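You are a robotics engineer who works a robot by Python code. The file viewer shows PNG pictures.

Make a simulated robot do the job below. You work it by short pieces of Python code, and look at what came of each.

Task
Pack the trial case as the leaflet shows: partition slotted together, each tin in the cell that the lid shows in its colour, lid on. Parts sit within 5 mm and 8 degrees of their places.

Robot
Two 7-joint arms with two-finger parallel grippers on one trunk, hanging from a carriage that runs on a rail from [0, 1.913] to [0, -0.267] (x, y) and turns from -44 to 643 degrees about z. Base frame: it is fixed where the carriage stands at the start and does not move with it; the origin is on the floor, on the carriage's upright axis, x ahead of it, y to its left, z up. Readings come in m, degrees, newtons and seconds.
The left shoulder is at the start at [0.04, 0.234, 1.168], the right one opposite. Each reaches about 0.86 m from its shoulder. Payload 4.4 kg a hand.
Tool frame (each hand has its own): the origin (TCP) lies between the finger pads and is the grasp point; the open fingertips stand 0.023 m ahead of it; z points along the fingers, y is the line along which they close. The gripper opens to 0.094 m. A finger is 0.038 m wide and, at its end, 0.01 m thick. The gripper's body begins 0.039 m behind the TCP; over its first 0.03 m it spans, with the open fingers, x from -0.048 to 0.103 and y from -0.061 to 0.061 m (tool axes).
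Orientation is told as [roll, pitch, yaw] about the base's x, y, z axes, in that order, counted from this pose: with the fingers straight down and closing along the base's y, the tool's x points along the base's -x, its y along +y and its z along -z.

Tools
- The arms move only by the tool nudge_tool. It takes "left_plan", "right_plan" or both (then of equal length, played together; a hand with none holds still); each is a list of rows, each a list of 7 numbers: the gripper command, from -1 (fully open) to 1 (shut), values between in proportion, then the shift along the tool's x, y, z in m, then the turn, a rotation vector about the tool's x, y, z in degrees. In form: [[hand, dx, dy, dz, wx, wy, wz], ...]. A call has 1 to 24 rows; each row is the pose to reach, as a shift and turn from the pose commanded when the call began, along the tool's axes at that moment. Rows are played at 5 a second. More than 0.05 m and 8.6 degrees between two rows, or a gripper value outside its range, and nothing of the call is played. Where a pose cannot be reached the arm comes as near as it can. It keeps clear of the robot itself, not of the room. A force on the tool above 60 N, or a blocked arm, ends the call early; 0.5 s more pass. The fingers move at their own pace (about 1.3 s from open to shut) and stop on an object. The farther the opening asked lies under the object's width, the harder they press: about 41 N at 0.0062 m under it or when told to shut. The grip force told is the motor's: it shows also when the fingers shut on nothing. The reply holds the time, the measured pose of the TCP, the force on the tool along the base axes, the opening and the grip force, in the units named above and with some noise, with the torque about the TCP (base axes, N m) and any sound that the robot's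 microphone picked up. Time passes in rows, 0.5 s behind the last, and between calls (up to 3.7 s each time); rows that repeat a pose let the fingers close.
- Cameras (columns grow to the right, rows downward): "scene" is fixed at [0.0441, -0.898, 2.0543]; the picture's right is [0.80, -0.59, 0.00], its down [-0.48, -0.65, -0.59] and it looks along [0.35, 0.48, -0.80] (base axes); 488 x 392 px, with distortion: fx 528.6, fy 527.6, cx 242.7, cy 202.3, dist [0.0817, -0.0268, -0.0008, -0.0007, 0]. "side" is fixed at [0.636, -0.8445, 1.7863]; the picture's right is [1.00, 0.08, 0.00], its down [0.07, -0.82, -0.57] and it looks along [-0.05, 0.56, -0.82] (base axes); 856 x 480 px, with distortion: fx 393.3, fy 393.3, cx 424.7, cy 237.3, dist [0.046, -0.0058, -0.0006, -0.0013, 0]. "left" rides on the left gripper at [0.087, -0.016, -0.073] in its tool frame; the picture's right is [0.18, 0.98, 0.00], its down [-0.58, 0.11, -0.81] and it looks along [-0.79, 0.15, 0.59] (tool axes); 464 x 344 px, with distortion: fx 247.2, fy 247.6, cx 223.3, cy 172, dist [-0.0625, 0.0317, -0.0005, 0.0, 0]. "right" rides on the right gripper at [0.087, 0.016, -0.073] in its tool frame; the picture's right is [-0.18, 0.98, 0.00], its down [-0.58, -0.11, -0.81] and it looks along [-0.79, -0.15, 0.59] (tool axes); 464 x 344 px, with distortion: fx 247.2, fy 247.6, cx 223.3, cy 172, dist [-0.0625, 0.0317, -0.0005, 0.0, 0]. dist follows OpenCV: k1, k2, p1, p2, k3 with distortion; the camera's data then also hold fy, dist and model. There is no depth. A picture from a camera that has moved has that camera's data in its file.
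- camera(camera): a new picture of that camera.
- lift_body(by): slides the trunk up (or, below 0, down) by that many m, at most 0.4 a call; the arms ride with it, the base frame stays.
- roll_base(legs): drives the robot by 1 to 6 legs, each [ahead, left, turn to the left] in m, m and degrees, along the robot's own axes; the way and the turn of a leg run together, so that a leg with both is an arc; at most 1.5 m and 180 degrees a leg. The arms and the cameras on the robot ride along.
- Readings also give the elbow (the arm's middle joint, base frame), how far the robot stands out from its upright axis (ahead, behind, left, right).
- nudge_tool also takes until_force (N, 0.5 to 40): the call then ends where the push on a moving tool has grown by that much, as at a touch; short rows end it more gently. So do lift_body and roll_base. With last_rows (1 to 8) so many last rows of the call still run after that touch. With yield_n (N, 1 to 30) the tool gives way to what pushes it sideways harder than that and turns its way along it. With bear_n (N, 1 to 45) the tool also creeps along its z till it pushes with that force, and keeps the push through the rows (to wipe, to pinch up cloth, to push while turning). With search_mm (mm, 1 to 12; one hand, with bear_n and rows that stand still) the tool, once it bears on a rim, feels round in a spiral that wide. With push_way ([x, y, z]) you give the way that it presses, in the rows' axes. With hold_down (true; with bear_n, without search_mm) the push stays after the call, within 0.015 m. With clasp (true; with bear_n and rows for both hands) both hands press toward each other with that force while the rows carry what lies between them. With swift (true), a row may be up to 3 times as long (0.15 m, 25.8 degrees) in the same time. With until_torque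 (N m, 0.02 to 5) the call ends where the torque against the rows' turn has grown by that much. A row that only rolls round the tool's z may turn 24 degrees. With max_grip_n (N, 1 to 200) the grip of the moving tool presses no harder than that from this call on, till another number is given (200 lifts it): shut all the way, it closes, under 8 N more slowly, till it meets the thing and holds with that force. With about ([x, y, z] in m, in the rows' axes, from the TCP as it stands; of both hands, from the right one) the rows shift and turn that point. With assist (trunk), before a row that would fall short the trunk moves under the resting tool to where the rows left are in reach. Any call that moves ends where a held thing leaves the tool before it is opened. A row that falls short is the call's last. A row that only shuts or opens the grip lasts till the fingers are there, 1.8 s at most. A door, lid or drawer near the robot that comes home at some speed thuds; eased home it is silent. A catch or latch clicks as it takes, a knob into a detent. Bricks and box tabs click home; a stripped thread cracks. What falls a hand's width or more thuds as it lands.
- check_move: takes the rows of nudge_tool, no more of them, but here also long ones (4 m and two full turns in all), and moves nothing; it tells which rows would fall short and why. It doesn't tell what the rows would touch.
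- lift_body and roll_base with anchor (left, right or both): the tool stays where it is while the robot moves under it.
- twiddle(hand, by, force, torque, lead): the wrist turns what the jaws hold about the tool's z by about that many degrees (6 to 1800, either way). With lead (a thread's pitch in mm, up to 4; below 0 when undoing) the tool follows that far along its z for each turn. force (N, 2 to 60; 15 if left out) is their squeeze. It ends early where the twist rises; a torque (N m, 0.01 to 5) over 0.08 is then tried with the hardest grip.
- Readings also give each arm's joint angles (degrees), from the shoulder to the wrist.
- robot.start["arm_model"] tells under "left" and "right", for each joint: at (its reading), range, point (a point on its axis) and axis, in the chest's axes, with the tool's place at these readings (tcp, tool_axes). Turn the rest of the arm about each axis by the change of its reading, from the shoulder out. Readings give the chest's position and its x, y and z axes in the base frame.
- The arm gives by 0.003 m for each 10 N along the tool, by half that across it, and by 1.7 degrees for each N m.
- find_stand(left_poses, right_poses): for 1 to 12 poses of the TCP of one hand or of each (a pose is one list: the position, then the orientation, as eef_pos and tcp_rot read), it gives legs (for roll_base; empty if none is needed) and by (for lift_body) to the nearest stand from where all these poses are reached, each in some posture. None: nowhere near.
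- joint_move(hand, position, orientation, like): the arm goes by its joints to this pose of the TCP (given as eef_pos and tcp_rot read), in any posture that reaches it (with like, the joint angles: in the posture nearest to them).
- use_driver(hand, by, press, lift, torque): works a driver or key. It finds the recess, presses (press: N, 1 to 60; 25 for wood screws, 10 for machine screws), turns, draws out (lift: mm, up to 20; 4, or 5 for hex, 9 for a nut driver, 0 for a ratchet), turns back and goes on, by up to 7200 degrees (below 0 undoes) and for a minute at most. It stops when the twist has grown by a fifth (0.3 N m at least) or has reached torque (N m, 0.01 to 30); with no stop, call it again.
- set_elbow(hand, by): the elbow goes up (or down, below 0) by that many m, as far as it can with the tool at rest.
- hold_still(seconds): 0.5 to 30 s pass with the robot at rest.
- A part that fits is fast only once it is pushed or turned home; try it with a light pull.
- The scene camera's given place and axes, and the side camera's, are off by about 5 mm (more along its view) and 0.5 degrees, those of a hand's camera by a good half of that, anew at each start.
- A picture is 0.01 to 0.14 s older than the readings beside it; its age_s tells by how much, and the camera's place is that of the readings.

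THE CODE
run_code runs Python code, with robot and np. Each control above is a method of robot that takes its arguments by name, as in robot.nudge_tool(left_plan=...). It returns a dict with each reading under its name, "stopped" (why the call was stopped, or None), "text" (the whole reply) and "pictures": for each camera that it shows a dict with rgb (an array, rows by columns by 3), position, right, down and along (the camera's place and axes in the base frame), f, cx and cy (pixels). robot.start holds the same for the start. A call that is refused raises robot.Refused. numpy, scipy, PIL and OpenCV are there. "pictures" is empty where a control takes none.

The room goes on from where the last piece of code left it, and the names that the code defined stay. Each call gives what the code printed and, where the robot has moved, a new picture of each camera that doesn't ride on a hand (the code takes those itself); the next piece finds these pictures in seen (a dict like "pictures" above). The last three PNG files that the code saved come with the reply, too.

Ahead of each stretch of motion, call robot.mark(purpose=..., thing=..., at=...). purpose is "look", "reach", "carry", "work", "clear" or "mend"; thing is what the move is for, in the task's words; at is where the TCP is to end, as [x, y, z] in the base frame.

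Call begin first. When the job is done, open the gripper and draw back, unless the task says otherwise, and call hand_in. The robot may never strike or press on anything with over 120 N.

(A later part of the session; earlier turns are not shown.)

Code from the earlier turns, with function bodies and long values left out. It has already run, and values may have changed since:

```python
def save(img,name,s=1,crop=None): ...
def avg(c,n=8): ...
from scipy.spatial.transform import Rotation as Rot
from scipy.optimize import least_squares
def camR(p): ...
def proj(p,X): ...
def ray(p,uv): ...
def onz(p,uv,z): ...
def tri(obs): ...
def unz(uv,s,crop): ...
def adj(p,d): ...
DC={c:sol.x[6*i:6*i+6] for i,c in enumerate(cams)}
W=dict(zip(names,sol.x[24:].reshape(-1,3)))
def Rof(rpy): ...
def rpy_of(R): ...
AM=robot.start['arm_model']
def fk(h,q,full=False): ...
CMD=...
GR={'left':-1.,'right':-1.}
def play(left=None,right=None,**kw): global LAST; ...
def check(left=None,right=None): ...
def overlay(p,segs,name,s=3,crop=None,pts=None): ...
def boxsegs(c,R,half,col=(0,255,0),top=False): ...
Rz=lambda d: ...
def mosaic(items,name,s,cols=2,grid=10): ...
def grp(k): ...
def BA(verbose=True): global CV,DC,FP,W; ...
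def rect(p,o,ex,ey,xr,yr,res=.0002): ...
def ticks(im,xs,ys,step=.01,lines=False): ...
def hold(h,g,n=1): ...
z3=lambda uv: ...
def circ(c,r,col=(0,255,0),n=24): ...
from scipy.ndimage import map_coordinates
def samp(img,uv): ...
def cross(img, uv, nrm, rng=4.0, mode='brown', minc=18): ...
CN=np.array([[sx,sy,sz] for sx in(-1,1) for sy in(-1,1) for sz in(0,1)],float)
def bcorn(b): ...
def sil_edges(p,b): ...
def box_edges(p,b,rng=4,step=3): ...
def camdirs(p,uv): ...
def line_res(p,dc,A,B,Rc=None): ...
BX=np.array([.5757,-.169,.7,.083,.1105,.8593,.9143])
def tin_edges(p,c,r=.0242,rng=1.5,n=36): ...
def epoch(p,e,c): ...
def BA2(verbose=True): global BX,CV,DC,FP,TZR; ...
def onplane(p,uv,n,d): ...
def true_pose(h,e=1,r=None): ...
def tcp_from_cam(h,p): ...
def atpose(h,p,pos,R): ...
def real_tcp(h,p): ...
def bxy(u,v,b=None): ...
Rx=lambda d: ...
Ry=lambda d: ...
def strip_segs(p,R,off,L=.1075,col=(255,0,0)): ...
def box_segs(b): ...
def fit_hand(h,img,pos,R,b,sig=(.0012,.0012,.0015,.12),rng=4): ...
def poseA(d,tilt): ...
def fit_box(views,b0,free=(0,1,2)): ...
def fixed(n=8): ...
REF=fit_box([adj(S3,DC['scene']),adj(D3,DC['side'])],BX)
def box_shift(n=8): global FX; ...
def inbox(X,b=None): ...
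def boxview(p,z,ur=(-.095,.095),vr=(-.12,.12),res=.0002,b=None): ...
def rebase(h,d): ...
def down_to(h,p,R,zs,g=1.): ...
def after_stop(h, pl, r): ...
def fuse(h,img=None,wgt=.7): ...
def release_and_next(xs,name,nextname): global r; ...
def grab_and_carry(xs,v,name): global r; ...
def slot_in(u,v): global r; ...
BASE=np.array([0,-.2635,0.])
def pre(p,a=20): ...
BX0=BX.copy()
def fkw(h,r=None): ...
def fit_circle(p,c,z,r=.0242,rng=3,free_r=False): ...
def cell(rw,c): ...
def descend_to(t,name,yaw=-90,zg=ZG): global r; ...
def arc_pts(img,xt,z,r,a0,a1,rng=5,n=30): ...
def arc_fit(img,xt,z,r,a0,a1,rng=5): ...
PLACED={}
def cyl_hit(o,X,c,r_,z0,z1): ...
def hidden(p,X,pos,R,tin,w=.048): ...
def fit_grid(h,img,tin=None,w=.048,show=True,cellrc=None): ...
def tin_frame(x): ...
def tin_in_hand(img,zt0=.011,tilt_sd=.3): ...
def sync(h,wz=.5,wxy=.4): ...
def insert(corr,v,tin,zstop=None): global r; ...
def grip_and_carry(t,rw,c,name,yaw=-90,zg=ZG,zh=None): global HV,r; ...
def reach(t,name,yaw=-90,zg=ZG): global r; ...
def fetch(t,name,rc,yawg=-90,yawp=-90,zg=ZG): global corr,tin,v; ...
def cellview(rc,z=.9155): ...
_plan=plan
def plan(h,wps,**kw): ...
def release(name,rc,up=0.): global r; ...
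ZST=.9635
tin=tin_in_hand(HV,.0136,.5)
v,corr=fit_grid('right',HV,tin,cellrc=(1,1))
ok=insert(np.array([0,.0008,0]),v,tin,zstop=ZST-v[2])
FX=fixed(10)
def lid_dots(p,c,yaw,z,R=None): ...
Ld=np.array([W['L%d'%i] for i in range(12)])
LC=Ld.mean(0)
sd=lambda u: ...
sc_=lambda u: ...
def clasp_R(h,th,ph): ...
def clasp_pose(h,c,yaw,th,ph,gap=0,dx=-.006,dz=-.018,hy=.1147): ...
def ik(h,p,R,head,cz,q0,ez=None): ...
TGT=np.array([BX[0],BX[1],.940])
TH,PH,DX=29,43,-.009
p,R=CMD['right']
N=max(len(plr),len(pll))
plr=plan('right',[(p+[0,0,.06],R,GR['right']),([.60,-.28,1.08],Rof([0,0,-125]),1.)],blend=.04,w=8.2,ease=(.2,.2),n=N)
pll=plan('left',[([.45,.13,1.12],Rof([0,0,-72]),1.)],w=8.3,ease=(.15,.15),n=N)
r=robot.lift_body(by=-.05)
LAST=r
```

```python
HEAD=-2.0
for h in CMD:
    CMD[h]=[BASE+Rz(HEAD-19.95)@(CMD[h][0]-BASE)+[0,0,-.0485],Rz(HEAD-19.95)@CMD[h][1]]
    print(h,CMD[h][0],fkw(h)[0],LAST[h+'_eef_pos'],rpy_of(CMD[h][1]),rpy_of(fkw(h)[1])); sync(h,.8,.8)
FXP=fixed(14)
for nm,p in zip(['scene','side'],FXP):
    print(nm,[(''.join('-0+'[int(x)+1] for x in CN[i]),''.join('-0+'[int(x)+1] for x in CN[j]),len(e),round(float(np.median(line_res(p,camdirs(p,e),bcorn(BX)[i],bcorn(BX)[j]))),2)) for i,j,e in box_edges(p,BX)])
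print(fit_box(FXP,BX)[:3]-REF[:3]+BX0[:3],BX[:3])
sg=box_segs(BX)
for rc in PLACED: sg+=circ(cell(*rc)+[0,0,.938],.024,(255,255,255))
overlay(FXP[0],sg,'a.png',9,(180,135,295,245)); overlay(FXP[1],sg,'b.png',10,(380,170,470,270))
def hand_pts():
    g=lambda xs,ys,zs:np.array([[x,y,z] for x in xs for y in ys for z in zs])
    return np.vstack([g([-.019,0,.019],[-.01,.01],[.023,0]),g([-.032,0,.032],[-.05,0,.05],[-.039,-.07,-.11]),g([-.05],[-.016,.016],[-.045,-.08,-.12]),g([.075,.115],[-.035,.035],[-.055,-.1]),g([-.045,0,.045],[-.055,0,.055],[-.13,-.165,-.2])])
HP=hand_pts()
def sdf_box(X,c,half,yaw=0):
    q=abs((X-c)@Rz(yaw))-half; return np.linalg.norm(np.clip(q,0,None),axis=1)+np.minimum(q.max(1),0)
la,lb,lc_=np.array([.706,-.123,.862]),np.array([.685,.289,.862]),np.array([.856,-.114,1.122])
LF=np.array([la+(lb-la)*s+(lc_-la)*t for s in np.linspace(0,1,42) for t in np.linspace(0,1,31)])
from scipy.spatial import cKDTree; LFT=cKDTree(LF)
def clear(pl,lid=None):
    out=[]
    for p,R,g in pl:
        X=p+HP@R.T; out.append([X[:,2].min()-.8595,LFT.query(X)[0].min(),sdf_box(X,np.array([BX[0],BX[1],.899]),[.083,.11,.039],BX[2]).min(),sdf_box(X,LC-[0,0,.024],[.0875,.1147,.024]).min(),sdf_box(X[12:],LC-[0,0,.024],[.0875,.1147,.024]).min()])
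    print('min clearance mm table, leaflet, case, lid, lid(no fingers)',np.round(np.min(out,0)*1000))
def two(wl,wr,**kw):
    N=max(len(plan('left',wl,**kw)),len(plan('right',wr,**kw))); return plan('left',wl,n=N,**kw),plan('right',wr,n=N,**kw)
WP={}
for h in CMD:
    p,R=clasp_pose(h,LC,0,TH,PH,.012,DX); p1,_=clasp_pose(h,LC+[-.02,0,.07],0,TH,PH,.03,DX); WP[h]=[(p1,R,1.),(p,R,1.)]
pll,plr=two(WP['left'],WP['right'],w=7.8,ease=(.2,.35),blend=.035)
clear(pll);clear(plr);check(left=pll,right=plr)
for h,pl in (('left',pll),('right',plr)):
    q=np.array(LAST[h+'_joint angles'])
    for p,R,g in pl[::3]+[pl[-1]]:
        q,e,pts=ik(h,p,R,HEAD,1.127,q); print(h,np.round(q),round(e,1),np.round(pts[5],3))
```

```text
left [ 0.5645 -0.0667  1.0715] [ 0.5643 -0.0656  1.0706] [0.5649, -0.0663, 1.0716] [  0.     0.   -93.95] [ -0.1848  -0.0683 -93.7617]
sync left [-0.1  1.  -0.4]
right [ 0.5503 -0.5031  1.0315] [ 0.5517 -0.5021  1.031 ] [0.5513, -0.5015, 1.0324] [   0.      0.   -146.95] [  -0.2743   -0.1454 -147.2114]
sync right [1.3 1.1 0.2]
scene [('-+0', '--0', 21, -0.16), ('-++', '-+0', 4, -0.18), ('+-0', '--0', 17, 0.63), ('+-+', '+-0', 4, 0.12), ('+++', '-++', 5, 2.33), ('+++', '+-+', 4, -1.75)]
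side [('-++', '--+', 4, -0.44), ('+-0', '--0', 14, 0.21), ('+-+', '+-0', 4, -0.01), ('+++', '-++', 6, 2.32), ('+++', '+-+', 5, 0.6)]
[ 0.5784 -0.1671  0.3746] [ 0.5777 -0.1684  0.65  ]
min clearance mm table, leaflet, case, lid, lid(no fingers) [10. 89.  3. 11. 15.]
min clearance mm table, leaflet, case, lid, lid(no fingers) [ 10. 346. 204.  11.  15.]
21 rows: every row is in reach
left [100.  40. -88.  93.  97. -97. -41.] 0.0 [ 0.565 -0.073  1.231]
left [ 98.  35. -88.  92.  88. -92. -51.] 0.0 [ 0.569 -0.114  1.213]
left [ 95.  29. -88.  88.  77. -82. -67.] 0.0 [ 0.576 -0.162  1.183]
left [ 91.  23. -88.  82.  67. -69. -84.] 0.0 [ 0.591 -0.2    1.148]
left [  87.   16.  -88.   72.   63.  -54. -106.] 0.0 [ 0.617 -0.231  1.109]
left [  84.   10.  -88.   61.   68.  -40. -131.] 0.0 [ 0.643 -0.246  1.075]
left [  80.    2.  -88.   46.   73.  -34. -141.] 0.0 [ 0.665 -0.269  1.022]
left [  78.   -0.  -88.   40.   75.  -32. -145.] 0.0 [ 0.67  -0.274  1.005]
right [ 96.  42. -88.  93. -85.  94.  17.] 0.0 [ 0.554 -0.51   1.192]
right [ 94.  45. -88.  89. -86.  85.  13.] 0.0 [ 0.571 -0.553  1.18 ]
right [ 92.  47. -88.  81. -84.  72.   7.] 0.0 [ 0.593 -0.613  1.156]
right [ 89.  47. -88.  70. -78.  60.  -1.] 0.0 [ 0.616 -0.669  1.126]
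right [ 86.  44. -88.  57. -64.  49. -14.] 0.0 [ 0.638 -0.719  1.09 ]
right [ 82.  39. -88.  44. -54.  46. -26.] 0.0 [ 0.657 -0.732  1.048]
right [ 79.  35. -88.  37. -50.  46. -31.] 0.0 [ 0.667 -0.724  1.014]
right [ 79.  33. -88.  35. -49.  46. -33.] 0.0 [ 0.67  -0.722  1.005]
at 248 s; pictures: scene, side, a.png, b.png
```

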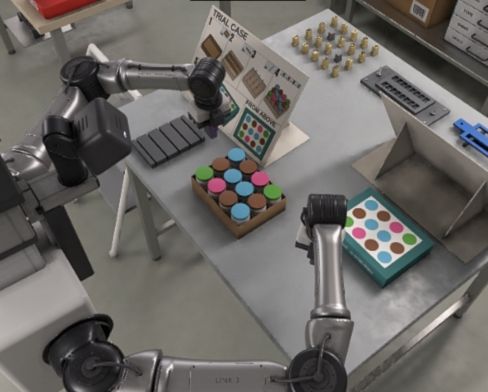

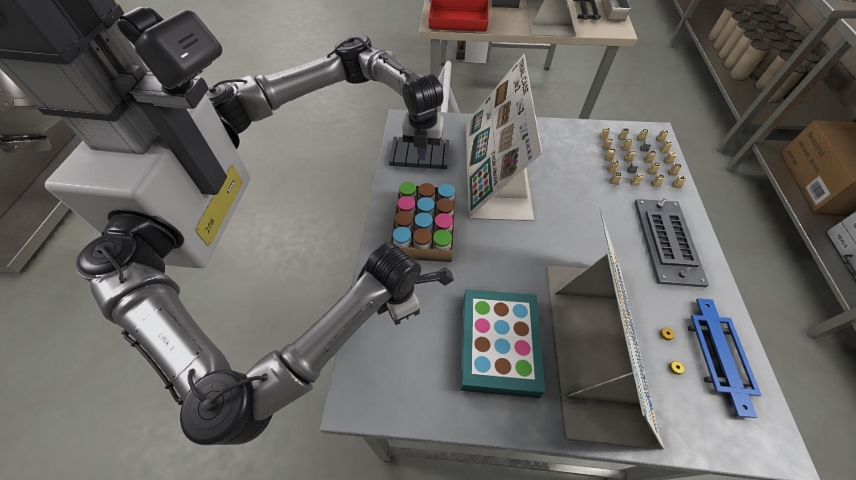

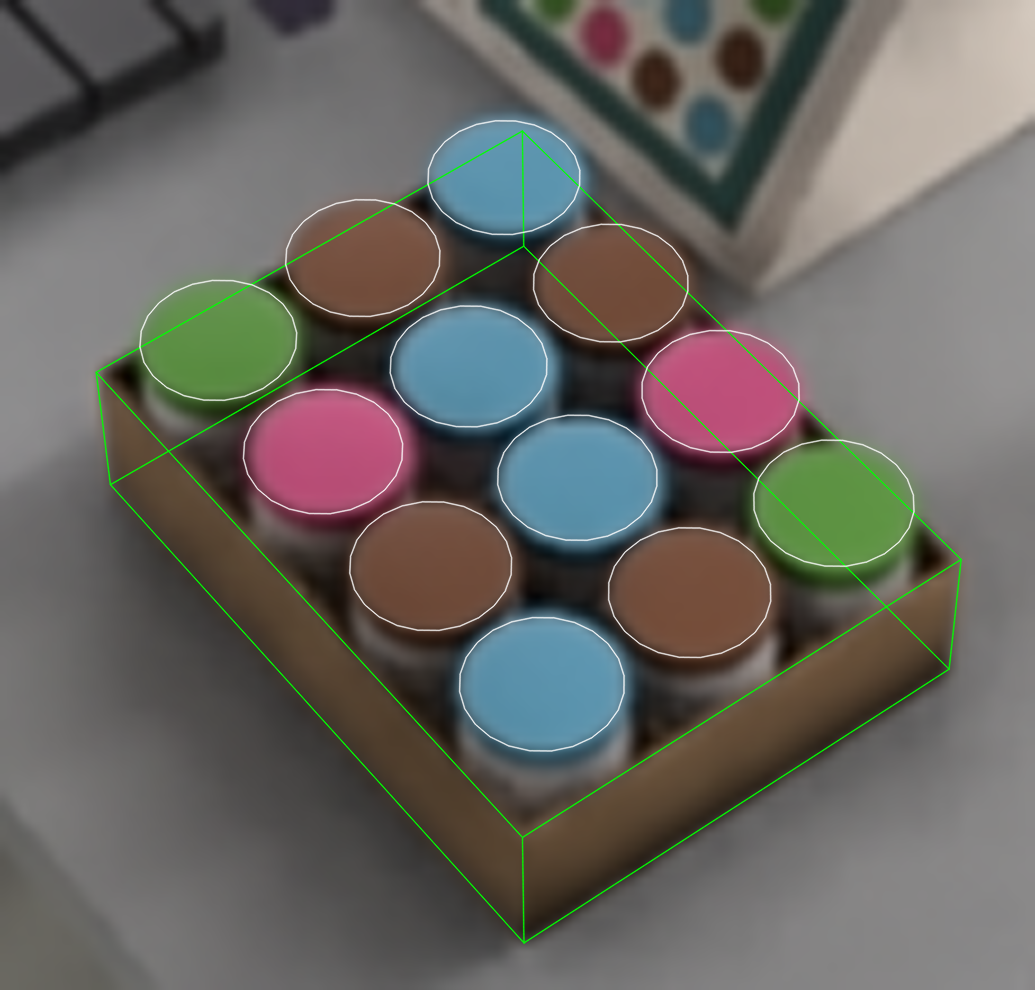

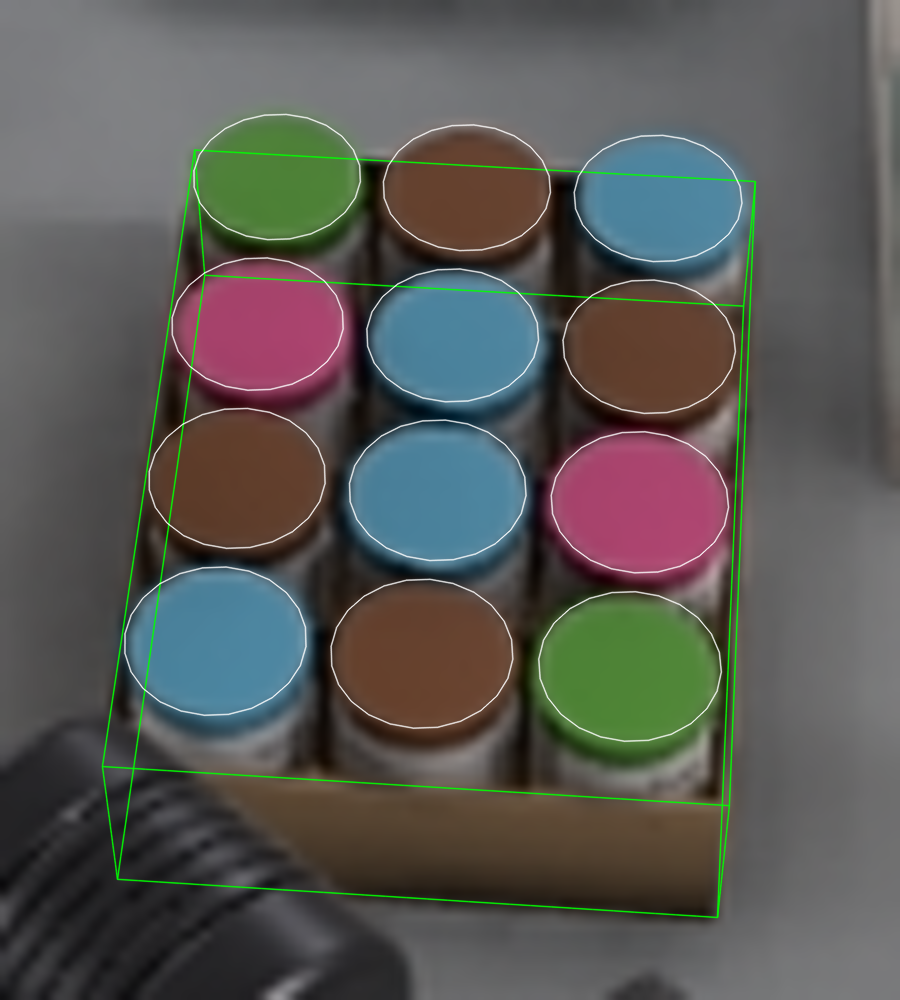

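```python
def case_sdf(X):
    d=sdf_box(X,np.array([BX[0],BX[1],.888]),[.083,.11,.028],BX[2])
    for rc in PLACED:
        a=np.linalg.norm(X[:,:2]-cell(*rc)[:2],axis=1)-.0242; b=X[:,2]-.938; d=np.minimum(d,np.hypot(np.clip(a,0,None),np.clip(b,0,None))+np.minimum(np.maximum(a,b),0))
    return d
def arm_parts(h,p,R,q0,cz=1.127):
    q,e,pts=ik(h,p,R,HEAD,cz,q0); w,el=pts[5],pts[3]; fa=(w-el)/np.linalg.norm(w-el); ax=np.cross(fa,R[:,2]); ax/=np.linalg.norm(ax); b=np.cross(ax,fa); t=np.linspace(0,2*np.pi,24)
    g=lambda xs,ys,zs:p+np.array([[x,y,z] for x in xs for y in ys for z in zs])@R.T
    return q,dict(wrist=np.vstack([w+s*ax+.044*(np.outer(np.cos(t),fa)+np.outer(np.sin(t),b)) for s in np.linspace(-.052,.052,7)]),
      fore=np.vstack([w-s*fa+.042*(np.outer(np.cos(t),ax)+np.outer(np.sin(t),b)) for s in np.linspace(0,.3,16)]),
      neck=np.vstack([p+R[:,2]*z+.042*(np.outer(np.cos(t),R[:,0])+np.outer(np.sin(t),R[:,1])) for z in (-.1,-.12,-.14)]),
      body=g(np.linspace(-.032,.032,5),np.linspace(-.047,.047,7),np.linspace(-.1,-.039,5)),side=g([-.05],[-.016,0,.016],np.linspace(-.125,-.045,6)))
for th,ph,dx,gap in [(29,43,-.009,.012),(29,43,-.009,0),(25,41,-.008,.008),(25,41,-.008,0),(27,40,-.009,.008)]:
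    p,R=clasp_pose('left',LC,0,th,ph,gap,dx); q,parts=arm_parts('left',p,R,np.array([78,0,-88,40,75,-32,-145.]))
    print(th,ph,dx,gap,np.round(q),{k:(round(case_sdf(X).min()*1000),round(sdf_box(X,LC-[0,0,.024],[.0875,.1147,.024]).min()*1000)) for k,X in parts.items()})
```

```text
29 43 -0.009 0.012 [  78.   -0.  -88.   40.   75.  -32. -145.] {'wrist': (26, 90), 'fore': (28, 121), 'neck': (23, 75), 'body': (36, 15), 'side': (15, 38)}
29 43 -0.009 0 [  78.   -3.  -88.   38.   76.  -32. -146.] {'wrist': (28, 84), 'fore': (29, 112), 'neck': (27, 67), 'body': (37, 12), 'side': (25, 26)}
25 41 -0.008 0.008 [  79.   -3.  -88.   37.   73.  -37. -142.] {'wrist': (38, 86), 'fore': (37, 115), 'neck': (35, 70), 'body': (39, 15), 'side': (27, 30)}
25 41 -0.008 0 [  79.   -5.  -88.   35.   73.  -36. -143.] {'wrist': (39, 83), 'fore': (39, 109), 'neck': (38, 65), 'body': (39, 11), 'side': (33, 22)}
27 40 -0.009 0.008 [  79.   -3.  -88.   37.   77.  -36. -146.] {'wrist': (36, 89), 'fore': (36, 117), 'neck': (33, 73), 'body': (40, 16), 'side': (25, 32)}
at 248 s; pictures: none, as the robot has not moved
```

```python
TH,PH,DX=28,42,-.009
for h in CMD:
    p,R=clasp_pose(h,LC,0,TH,PH,.010,DX); p1,_=clasp_pose(h,LC+[-.012,0,.075],0,TH,PH,.022,DX); WP[h]=[(p1,R,1.),(p,R,1.)]
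pll,plr=two(WP['left'],WP['right'],w=7.8,ease=(.2,.35),blend=.035)
q=np.array(LAST['left_joint angles']); m=[]
for p,R,g in pll:
    q,parts=arm_parts('left',p,R,q); m.append(min(case_sdf(X).min() for X in parts.values()))
print(np.round(np.array(m)*1000)); clear(pll); check(left=pll,right=plr)
robot.mark(purpose='reach',thing='lid',at=WP['right'][1][0].tolist())
r=play(left=pll,right=plr)
for h in CMD: print(h,fkw(h)[0]-CMD[h][0],np.degrees(Rot.from_matrix(fkw(h)[1]@CMD[h][1].T).as_rotvec()),r[h+'_elbow'])
HL=avg('left',6);HR=avg('right',6)
def lid_segs(c,R,col=(255,255,0)): return boxsegs(np.array(c)+R@[0,0,-.0242],R,[.0873,.1147,.0242],col)
for h,I,nm in (('left',HL,'l.png'),('right',HR,'r.png')):
    overlay(adj(atpose(h,I,*CMD[h]),DC[h]),lid_segs(LC,np.eye(3)),nm,2.4,(0,0,464,230),pts=Ld)
```

```text
[169. 163. 156. 146. 135. 124. 113. 101.  90.  80.  69.  59.  51.  52.  55.  53.  48.  37.  28.  21.  19.]
min clearance mm table, leaflet, case, lid, lid(no fingers) [11. 89.  8.  9. 15.]
21 rows: every row is in reach
left pos [ 0.7675 -0.3536  0.8987] rot [27.6, 41.8, 179.8] err mm [ 1.1  1.1 -2.9] deg [0.3  0.2  0.07] F [-0.7, -0.6, 0.0] T [0.02, 0.0, 0.0] w 0.0001 31.8 q [77.3, -1.5, -83.6, 38.6, 72.2, -35.8, -146.4]
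right pos [ 0.7653 -0.6409  0.8999] rot [-28.0, 41.6, 180.0] err mm [-1.1 -0.2 -1.7] deg [-0.   0.4 -0. ] F [-0.3, -1.0, 0.3] T [0.0, 0.01, -0.04] w 0.0 31.9 q [70.6, 31.3, -58.5, 36.3, -79.9, 53.6, -24.8]
  t 252.7 stopped None chest [-0.0003, -0.265, 1.1245] [("left joints allow a turn about the tool's z of", [30.0, -350.0]), ("right joints allow a turn about the tool's z of", [200.0, -140.0])]
left [ 0.0008  0.0011 -0.0027] [ 0.2979  0.2708 -0.0209] [0.4116, -0.0856, 1.0444]
right [-0.0009 -0.0007 -0.0013] [-0.0506  0.3461 -0.1635] [0.3449, -0.6805, 1.0286]
at 253 s; pictures: scene, side, l.png, r.png
```

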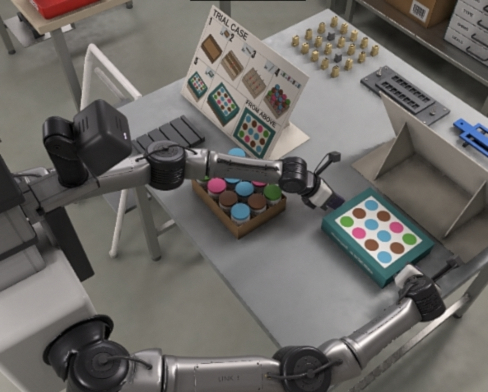

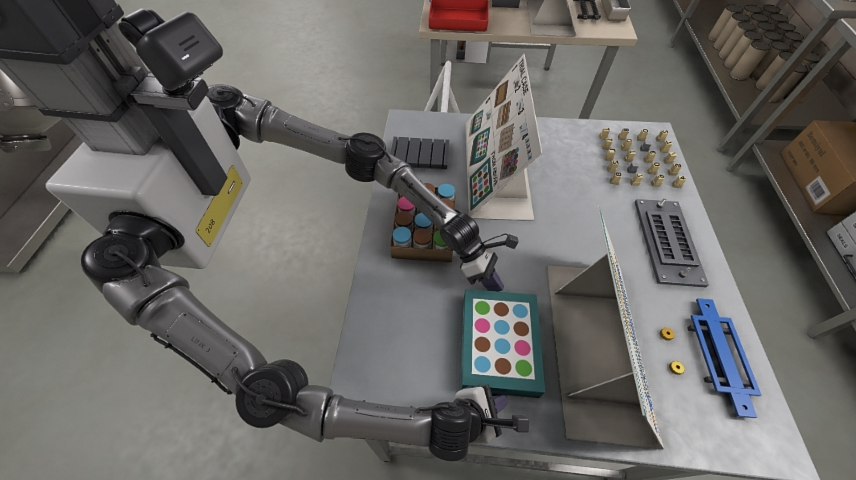

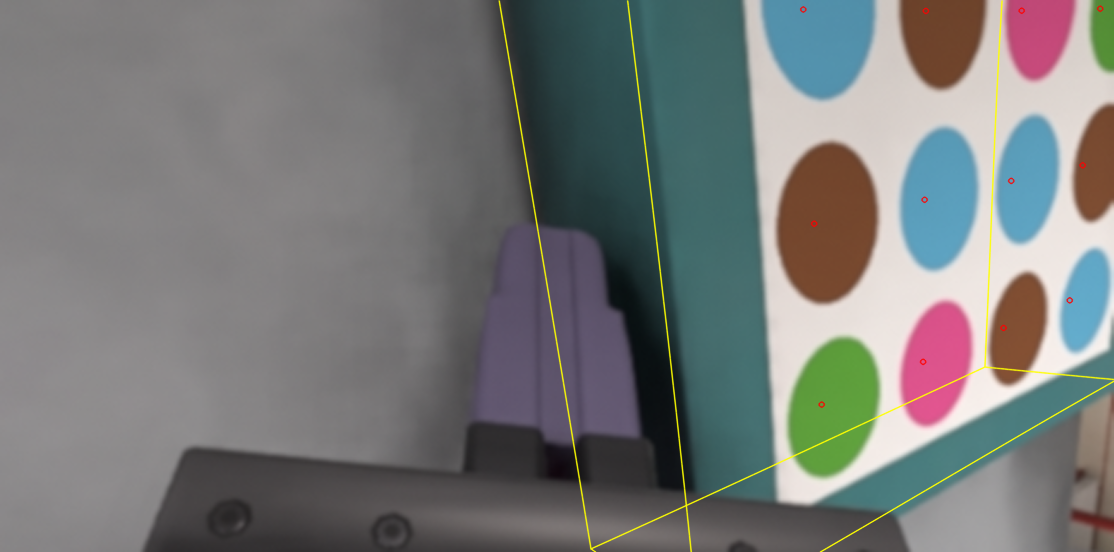

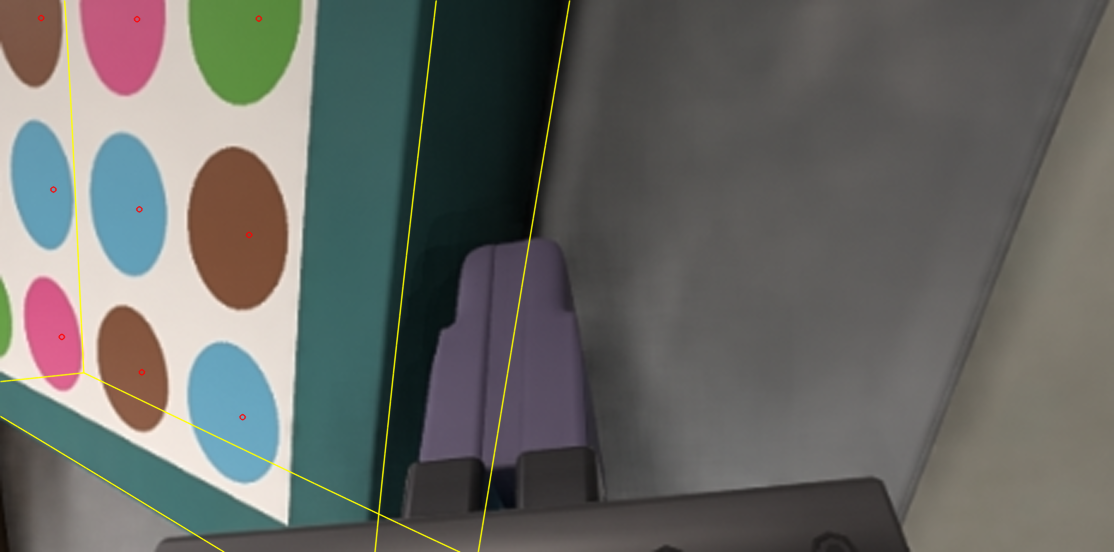

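```python
DOTS=np.array([[(k%3-1)*.04503,(1.5-k//3)*.04503,0] for k in range(12)]); RD=.0185
def fit_lid(p,c,R,rng=(10,3),fixR=None,maxrow=205,verbose=True,skip=()):
    global RD
    v=np.zeros(7); t=np.linspace(0,2*np.pi,28,endpoint=False)
    pose=lambda v:(np.array(c)+v[:3],Rot.from_rotvec(v[3:6]*10).as_matrix()@R)
    for g in rng:
        cc,RR=pose(v); E=[]
        for k in range(12):
            if k in skip: continue
            X=cc+(DOTS[k]+(RD+v[6])*np.c_[np.cos(t),np.sin(t),0*t])@RR.T; Y=(X-p['position'])@camR(p).T
            if (Y[:,2]<.03).any() or (np.hypot(Y[:,0],Y[:,1])>1.25*Y[:,2]).any(): continue
            uv=proj(p,X); tg=np.roll(uv,-1,0)-np.roll(uv,1,0); n=np.c_[tg[:,1],-tg[:,0]]; n/=np.linalg.norm(n,axis=1)[:,None]; n*=np.sign(np.sum(n*(uv-uv.mean(0)),1))[:,None]
            im=p['rgb'].astype(np.float32).min(2); tt=np.arange(-g-1,g+1.01,.2); e=[]
            for a,nn in zip(uv,n):
                Pp=a+tt[:,None]*nn
                if Pp.min()<1 or Pp[:,0].max()>im.shape[1]-2 or Pp[:,1].max()>maxrow: continue
                pr=map_coordinates(im,[Pp[:,1],Pp[:,0]],order=1); d=pr[8:]-pr[:-8]; j=np.argmax(d)
                if d[j]>25 and 0<j<len(d)-1:
                    kk=np.arange(max(j-4,0),min(j+5,len(d))); wv=np.clip(d[kk]-.6*d[j],0,None); e.append(a+nn*np.sum(tt[kk+4]*wv)/wv.sum())
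            if len(e)>4: E.append((k,ray(p,np.array(e))))
        def res(v):
            cc,RR=pose(v); out=[v/np.array([.01]*3+[np.radians(fixR or 3)/10]*3+[.001])]
            for k,d in E:
                s=((cc-p['position'])@RR[:,2])/(d@RR[:,2]); Y=(p['position']+d*s[:,None]-cc)@RR; out.append((np.linalg.norm((Y-DOTS[k])[:,:2],axis=1)-RD-v[6])/(s/p['f']*.4))
            return np.concatenate(out)
        s=least_squares(res,v,loss='soft_l1',x_scale=.001); v=s.x
    cc,RR=pose(v)
    if verbose: print('lid',np.round(cc,4),'rot',np.round(Rot.from_matrix(RR).as_euler('xyz',degrees=True),2),'r',round(RD+v[6],4),'dots',len(E),'med',round(np.median(abs(s.fun)),2))
    return cc,RR
for p in FXP: fit_lid(p,LC,np.eye(3),(2,1),fixR=.01,maxrow=999)
REL={}
for h,I in (('left',HL),('right',HR)):
    cc,RR=fit_lid(adj(atpose(h,I,*CMD[h]),DC[h]),LC,np.eye(3)); print(h,'lid minus model mm',np.round((cc-LC)*1000,1))
    REL[h]=(cc,RR)
```

```text
lid [ 0.788  -0.4962  0.9043] rot [-0.  0.  0.] r 0.0177 dots 12 med 0.15
lid [ 0.7856 -0.4973  0.9078] rot [-0.  0.  0.] r 0.018 dots 12 med 0.1
lid [ 0.7848 -0.499   0.9121] rot [-0.35 -0.21  0.11] r 0.0178 dots 11 med 0.19
left lid minus model mm [-0.8 -1.2  3.8]
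lid [ 0.7859 -0.4953  0.9102] rot [-0.08 -0.33  0.15] r 0.0181 dots 9 med 0.16
right lid minus model mm [0.3 2.4 2. ]
at 253 s; pictures: none, as the robot has not moved
```

```python
CMD['left'][0]+=np.array([.0008,.0012,-.0033]); CMD['right'][0]+=np.array([-.0003,-.0024,-.002])
for h in CMD: WP[h]=[(*clasp_pose(h,LC,0,TH,PH,.002,DX),1.)]
pll,plr=plan('left',WP['left'],n=3),plan('right',WP['right'],n=3)
r=play(left=pll,right=plr)
def about_pt(c): return (CMD['right'][1].T@(np.array(c)-CMD['right'][0])).tolist()
try:
    r=play(left=hold('left',1.,5),right=hold('right',1.,5),clasp=True,bear_n=12,about=about_pt(LC+[DX,0,-.018])); print(r['text'])
except robot.Refused as e: print('refused',e)
HL=avg('left',4);HR=avg('right',4)
mosaic([(HL,(120,0,400,220)),(HR,(60,0,340,220))],'a.png',2)
```

```text
left pos [ 0.7661 -0.3638  0.9035] rot [27.5, 41.8, 179.8] err mm [-0.3 -1.1  1.9] deg [0.37 0.2  0.13] F [-0.3, 0.4, -0.2] T [0.04, -0.04, 0.02] w 0.0001 31.6 q [77.7, -2.9, -83.4, 37.3, 72.0, -36.1, -146.2]
right pos [ 0.7648 -0.6303  0.9013] rot [-27.8, 41.6, -180.0] err mm [-1.6  2.4 -0.3] deg [-0.15  0.4  -0.13] F [0.5, -1.2, 0.2] T [-0.02, 0.01, 0.0] w 0.0 32.0 q [70.4, 31.6, -59.2, 38.8, -80.9, 52.8, -22.2]
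  t 253.7 stopped None chest [-0.0004, -0.2651, 1.1245] [("left joints allow a turn about the tool's z of", [20.0, -350.0]), ("right joints allow a turn about the tool's z of", [200.0, -150.0])]
left pos [ 0.768  -0.3651  0.9031] rot [27.7, 41.8, -179.7] err mm [ 1.6 -2.4  1.5] deg [0.22 0.2  0.5 ] F [-0.3, 11.3, 0.5] T [0.18, 0.04, 0.1] w 0.0001 31.7 q [77.7, -3.7, -83.2, 35.8, 72.1, -36.0, -146.5]
right pos [ 0.7656 -0.6297  0.9016] rot [-27.5, 41.6, 179.7] err mm [-0.8  3.   0. ] deg [-0.37  0.4  -0.63] F [-1.0, -10.9, -1.2] T [-0.13, 0.03, -0.11] w 0.0 31.3 q [70.3, 32.0, -59.8, 40.0, -81.6, 52.1, -20.6]
  t 255.0 stopped None chest [-0.0003, -0.265, 1.1245] [('left_mean force', [-0.01, 8.99, 0.49]), ('right_mean force', [-0.16, -8.65, -0.29]), ("left joints allow a turn about the tool's z of", [20.0, -340.0]), ("right joints allow a turn about the tool's z of", [190.0, -150.0])]
time_s: 255.0
left_eef_pos: [0.768, -0.3651, 0.9031]
left_tcp_rot: [27.7, 41.8, -179.7]
left_wrist_force: [-0.3, 11.3, 0.5]
left_mean force: [-0.01, 8.99, 0.49]
left_torque: [0.18, 0.04, 0.1]
left_grip_width: 0.0001
left_grasp_force: 31.7
left_joint angles: [77.7, -3.7, -83.2, 35.8, 72.1, -36.0, -146.5]
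left_elbow: [0.4079, -0.1001, 1.0486]
right_eef_pos: [0.7656, -0.6297, 0.9016]
right_tcp_rot: [-27.5, 41.6, 179.7]
right_wrist_force: [-1.0, -10.9, -1.2]
right_mean force: [-0.16, -8.65, -0.29]
right_torque: [-0.13, 0.03, -0.11]
right_grip_width: 0.0
right_grasp_force: 31.3
right_joint angles: [70.3, 32.0, -59.8, 40.0, -81.6, 52.1, -20.6]
right_elbow: [0.3414, -0.6882, 1.0305]
left joints allow a turn about the tool's z of: [20.0, -340.0]
right joints allow a turn about the tool's z of: [190.0, -150.0]
trunk travel left (down, up): [-0.582, 0.188]
robot x, y, heading: [0.0, -0.2633, -2.1]
stands out: [0.824, 0.094, 0.295, 0.494]
chest position: [-0.0003, -0.265, 1.1245]
chest axes: [[0.9994, -0.035, 0.0], [0.035, 0.9994, 0.0001], [0.0, -0.0001, 1.0]]
at 255 s; pictures: scene, side, a.png
```

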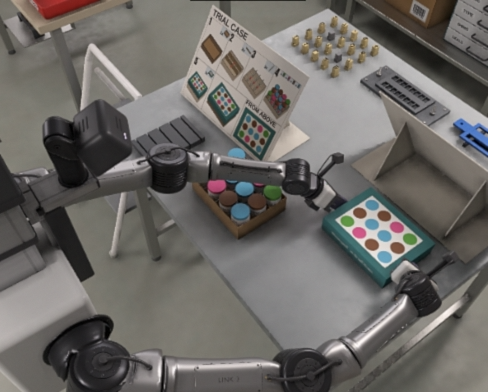

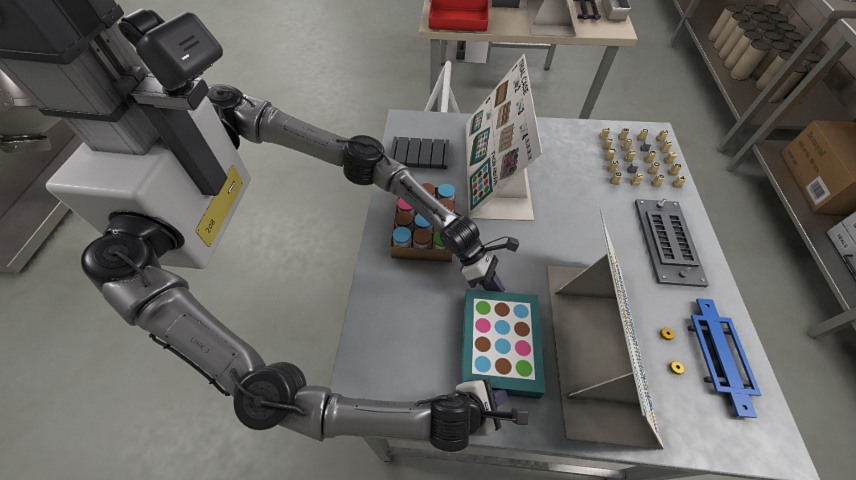

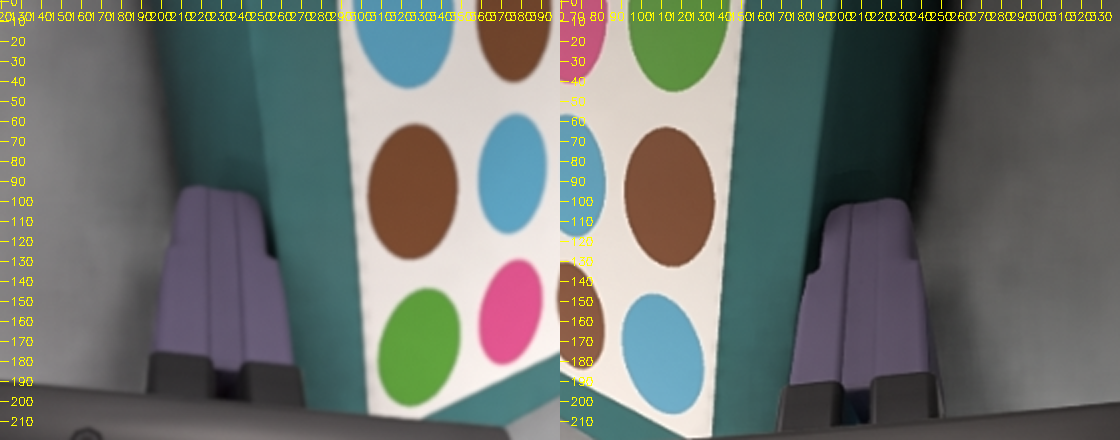

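```python
def lid_in_hands(guess,n=4):
    out={}
    for h in CMD:
        I=avg(h,n); p,R=fkw(h); cam=adj(atpose(h,I,p,R),DC[h]); cc,RR=fit_lid(cam,*guess); out[h]=(R.T@(cc-p),R.T@RR,I,cc,RR)
    return out
H0=lid_in_hands((LC,np.eye(3)))
def both(d,yaw=0,c=None,**kw):
    # rigid move of both hands: way points d (list of shifts), turned by yaw about c at the end
    wp={}
    for h in CMD:
        p,R=CMD[h]; wp[h]=[]
        for i,x in enumerate(d):
            Q=Rz(yaw*(i+1)/len(d)); cc=np.zeros(3) if c is None else np.array(c); wp[h].append((cc+Q@(p-cc)+x,Q@R,1.))
    return two(wp['left'],wp['right'],**kw)
robot.mark(purpose='carry',thing='lid',at=clasp_pose('right',TGT,BX[2],TH,PH,0,DX)[0].tolist())
pll,plr=both([np.array([0,0,.02])],v=.008)
try:
    r=play(left=pll,right=plr,clasp=True,bear_n=13)
except robot.Refused as e:
    print('refused',e)
H1_=lid_in_hands((LC+[0,0,.02],np.eye(3)))
for h in CMD: print(h,'slip mm',np.round((H1_[h][0]-H0[h][0])*1000,1),'deg',np.round(Rot.from_matrix(H1_[h][1]@H0[h][1].T).as_rotvec(degrees=True),2))
```

```text
lid [ 0.7871 -0.4977  0.9095] rot [-0.34  0.03 -0.44] r 0.0179 dots 11 med 0.27
lid [ 0.7863 -0.4961  0.9083] rot [-0.41  0.09 -0.54] r 0.0181 dots 11 med 0.18
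left pos [ 0.7688 -0.3645  0.9217] rot [27.3, 41.8, -179.6] err mm [ 2.4 -1.8  0.1] deg [0.52 0.2  0.87] F [-0.2, 13.9, 0.5] T [0.22, -0.01, 0.13] w 0.0001 31.6 q [79.2, -3.0, -82.9, 37.6, 71.5, -37.8, -144.9]
right pos [ 0.7653 -0.6283  0.9211] rot [-27.3, 41.5, 179.8] err mm [-1.1  4.4 -0.5] deg [-0.52  0.5  -0.67] F [-0.6, -13.3, -0.6] T [-0.16, -0.01, -0.15] w 0.0 31.8 q [71.7, 33.0, -60.4, 42.3, -82.4, 53.0, -17.9]
  t 256.2 stopped None chest [-0.0003, -0.265, 1.1245] [("left joints allow a turn about the tool's z of", [30.0, -350.0]), ("right joints allow a turn about the tool's z of", [190.0, -150.0])]
lid [ 0.7873 -0.4973  0.9285] rot [-0.31  0.06 -0.6 ] r 0.0179 dots 11 med 0.27
lid [ 0.7864 -0.4949  0.9286] rot [-0.37  0.01 -0.63] r 0.0181 dots 11 med 0.2
left slip mm [-0.4  0.  -0.7] deg [-0.29 -0.13  0.15]
right slip mm [ 0.3  0.3 -0.2] deg [0.   0.07 0.1 ]
at 256 s; pictures: scene, side
```

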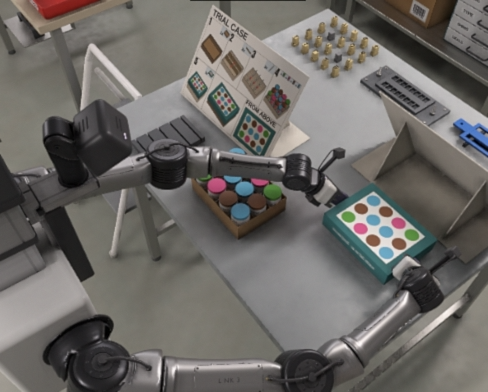

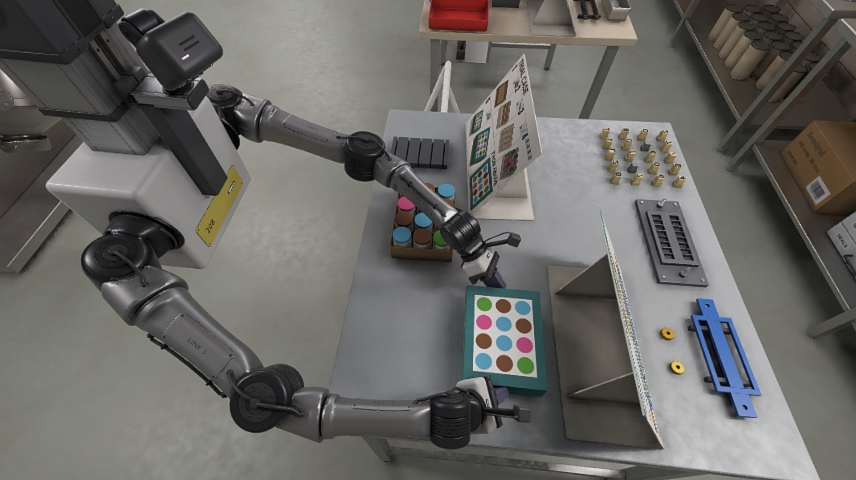

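```python
LNOW=np.array([.7868,-.4961,.9285]); LYAW=-.6
wps=[np.r_[LNOW[:2]+[-.015,0],1.008],np.array([.615,-.345,1.008]),np.r_[BX[:2],1.008],np.r_[BX[:2],.993]]
pll,plr=both([w-LNOW for w in wps],yaw=BX[2]-LYAW,c=LNOW,v=.03,blend=[.04,.1,.012],ease=(.25,.35))
print(len(pll)); clear(pll); clear(plr)
offc=LNOW-CMD['left'][0]; m=[]
for p,R,g in pll:
    c=p+offc; X=c+np.array([[x,y,-.0484] for x in np.linspace(-.0875,.0875,12) for y in np.linspace(-.115,.115,14)]); m.append((LFT.query(X)[0].min(),case_sdf(X).min()))
print('lid to leaflet, case',np.round(np.min(m,0)*1000))
check(left=pll,right=plr)
```

```text
21
min clearance mm table, leaflet, case, lid, lid(no fingers) [ 40. 145.  24.   1.  37.]
min clearance mm table, leaflet, case, lid, lid(no fingers) [ 40. 234.  25.   1.  37.]
lid to leaflet, case [73.  7.]
21 rows: every row is in reach
at 256 s; pictures: scene, side
```

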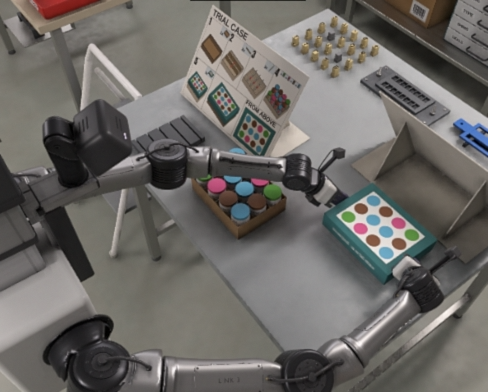

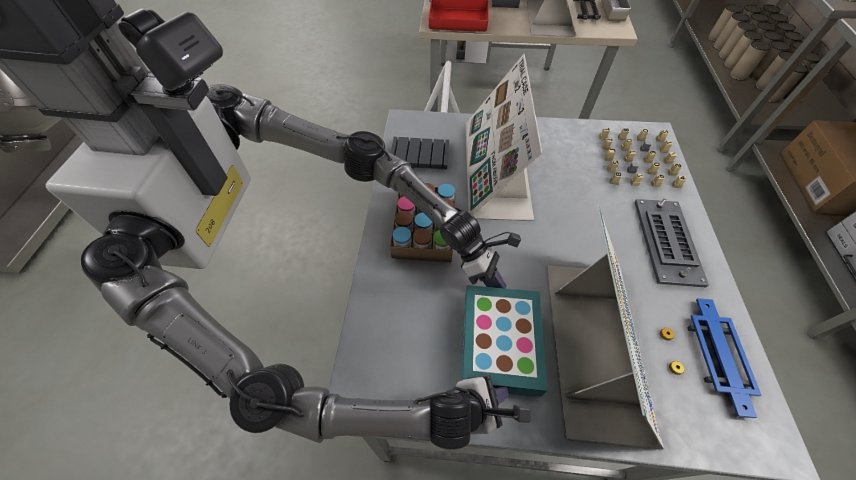

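```python
def rigid(c0,wps,**kw):
    # wps: list of (lid place, extra turn matrix); both hands follow the lid rigidly
    path=_plan('left',[(w,Q,1.) for w,Q in wps],start=(np.array(c0),np.eye(3),1.),**kw)
    return [[(c+Q@(CMD[h][0]-c0),Q@CMD[h][1],1.) for c,Q,g in path] for h in('left','right')]
mid=np.array([.675,-.415,1.008])
pll,plr=rigid(LNOW,[(np.r_[LNOW[:2]+[-.015,0],1.008],Rz(.1)),(mid,Rz(.5))],v=.02,blend=.045,ease=(.3,.15))
r=play(left=pll,right=plr,clasp=True,bear_n=15)
H2_=lid_in_hands((mid,np.eye(3)))
for h in CMD: print(h,'slip mm',np.round((H2_[h][0]-H0[h][0])*1000,1),'deg',np.round(Rot.from_matrix(H2_[h][1]@H0[h][1].T).as_rotvec(degrees=True),2))
```

```text
left pos [ 0.6543 -0.2828  1.0018] rot [27.5, 41.8, -179.5] err mm [ 0.8 -1.   0.7] deg [0.37 0.2  0.33] F [-1.1, 5.3, -0.1] T [0.05, 0.0, 0.03] w 0.0001 31.6 q [83.8, 23.8, -83.4, 90.2, 56.1, -53.2, -113.6]
right pos [ 0.6555 -0.5493  1.0028] rot [-28.0, 41.9, -180.0] err mm [-0.3  2.5  1.7] deg [-0.   0.1 -0.5] F [0.2, -6.2, -1.0] T [-0.13, 0.02, -0.04] w 0.0 31.2 q [72.3, 50.2, -65.5, 89.1, -96.6, 51.7, 21.2]
  t 259.1 stopped None chest [-0.0004, -0.265, 1.1245] [("left joints allow a turn about the tool's z of", [120.0, -310.0]), ("right joints allow a turn about the tool's z of", [150.0, -190.0])]
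lid [ 0.6744 -0.4178  1.0094] rot [-0.44  0.08  0.77] r 0.0179 dots 11 med 0.28
lid [ 0.6741 -0.4146  1.0095] rot [-0.41  0.07  0.81] r 0.0181 dots 11 med 0.17
left slip mm [ 1.5 -0.1  1.2] deg [ 0.56  0.29 -0.67]
right slip mm [-1.4 -0.8  0.5] deg [ 0.04 -0.56 -0.55]
at 259 s; pictures: scene, side
```

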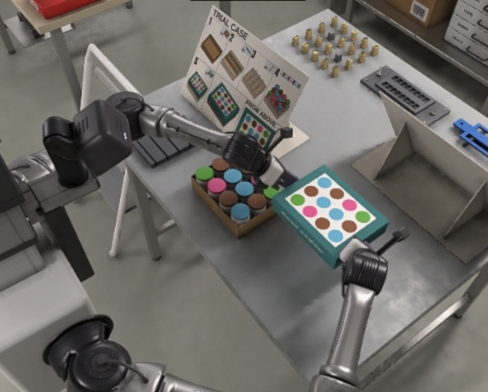

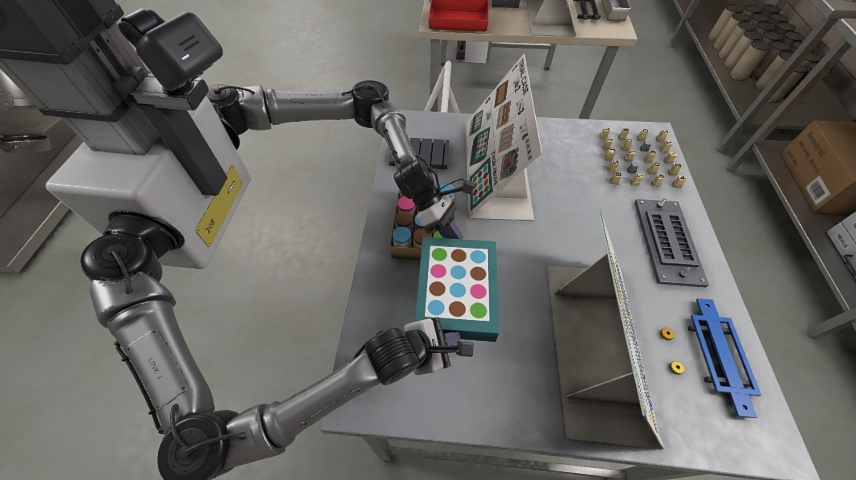

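```python
F=fixed(4)
overlay(F[0],lid_segs([0.6743,-0.416,1.0095],Rz(0.8))+box_segs(BX),'a.png',s=3,crop=(130,60,488,360))
overlay(F[1],lid_segs([0.6743,-0.416,1.0095],Rz(0.8))+box_segs(BX),'b.png',s=3,crop=(250,80,620,380))
c0=np.array([0.6743,-0.416,1.0095])
pll,plr=rigid(c0,[([0.615,-0.345,1.0095],np.eye(3)),([0.5777,-0.25,1.0095],np.eye(3)),([0.5777,-0.1684,1.003],np.eye(3))],v=.02)
print(len(pll)); 
for a in pll: print(np.round(a[0]-CMD['left'][0]+c0,4))
```

```text
18
[ 0.6699 -0.4107  1.0095]
[ 0.6629 -0.4023  1.0095]
[ 0.6533 -0.3909  1.0095]
[ 0.6414 -0.3766  1.0095]
[ 0.6296 -0.3615  1.0095]
[ 0.619  -0.3454  1.0095]
[ 0.6097 -0.3286  1.0095]
[ 0.6017 -0.311   1.0095]
[ 0.5946 -0.2931  1.0095]
[ 0.588  -0.2751  1.0094]
[ 0.5829 -0.2565  1.009 ]
[ 0.5795 -0.2376  1.0082]
[ 0.5779 -0.2187  1.007 ]
[ 0.5777 -0.2024  1.0057]
[ 0.5777 -0.1892  1.0047]
[ 0.5777 -0.1791  1.0039]
[ 0.5777 -0.1722  1.0033]
[ 0.5777 -0.1684  1.003 ]
at 259 s; pictures: a.png, b.png
```

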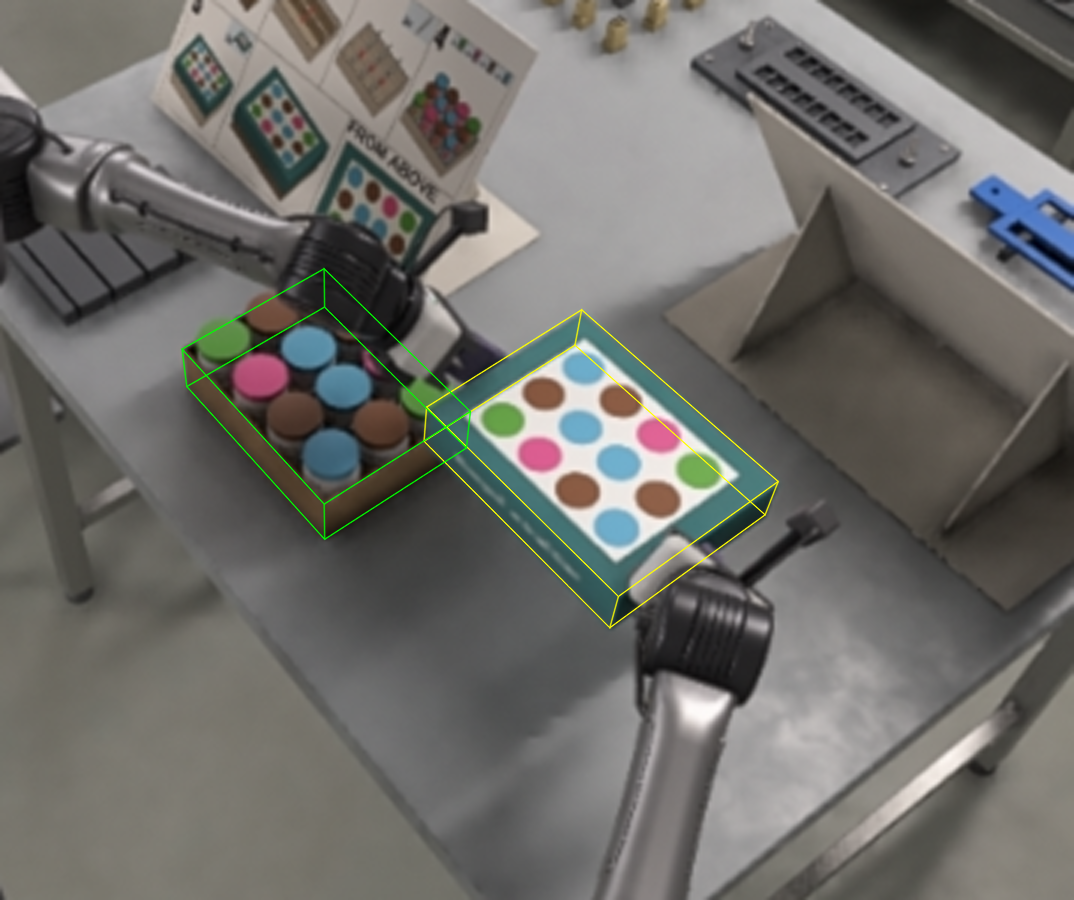

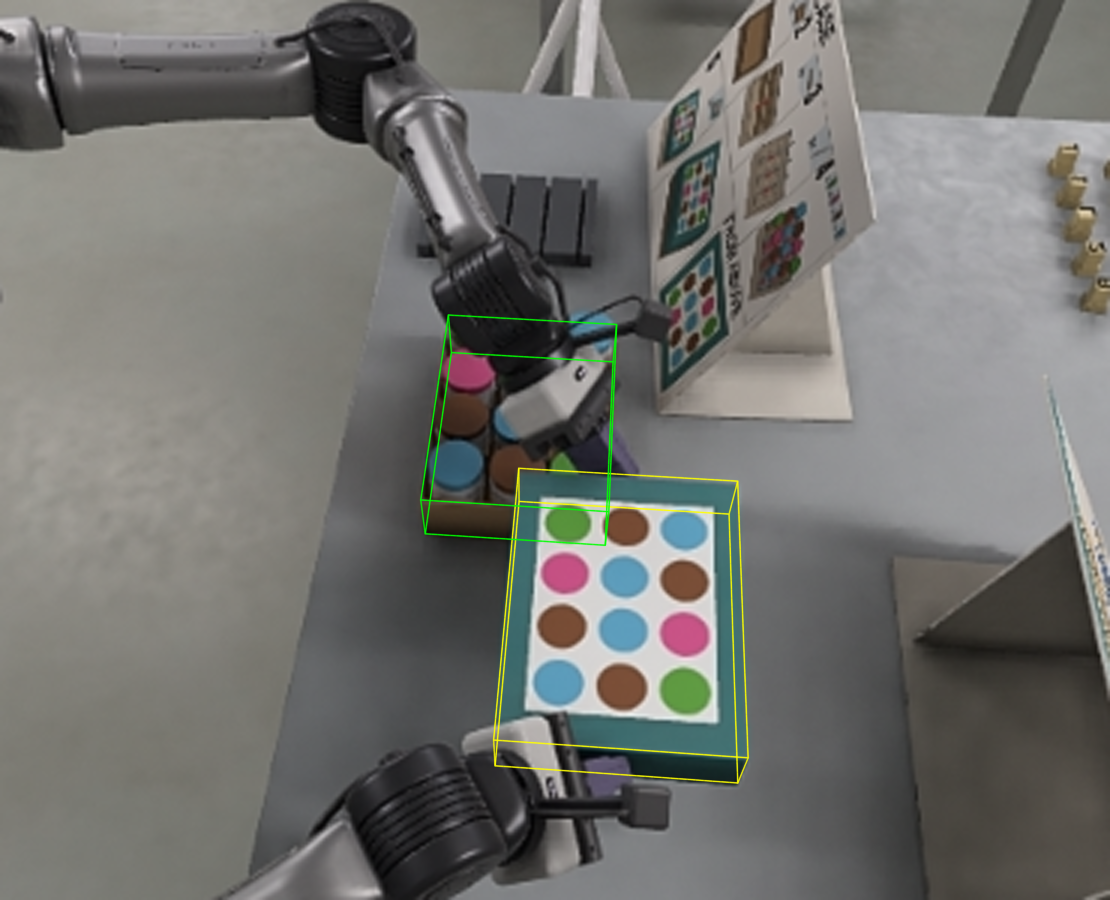

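```python
c0=np.array([0.6743,-0.416,1.0095]); Qy=Rz(-0.15)
hov=np.array([0.5777,-0.1684,0.997])
pll,plr=rigid(c0,[([0.615,-0.345,1.0095],np.eye(3)),([0.5777,-0.235,1.0095],Qy),(hov,Qy)],v=.021,ease=(.25,.4))
print(len(pll))
pll=hold('left',1.,1)+pll; plr=hold('right',1.,1)+plr
pll=pll+[pll[-1]]*(min(24-len(pll),3)); plr=plr+[plr[-1]]*(min(24-len(plr),3))
print(len(pll)); clear(pll); clear(plr); check(left=pll,right=plr)
```

```text
18
22
min clearance mm table, leaflet, case, lid, lid(no fingers) [ 98. 153.  23. 117. 174.]
min clearance mm table, leaflet, case, lid, lid(no fingers) [ 98. 235.  27.  73. 108.]
22 rows: every row is in reach
at 259 s; pictures: scene, side
```

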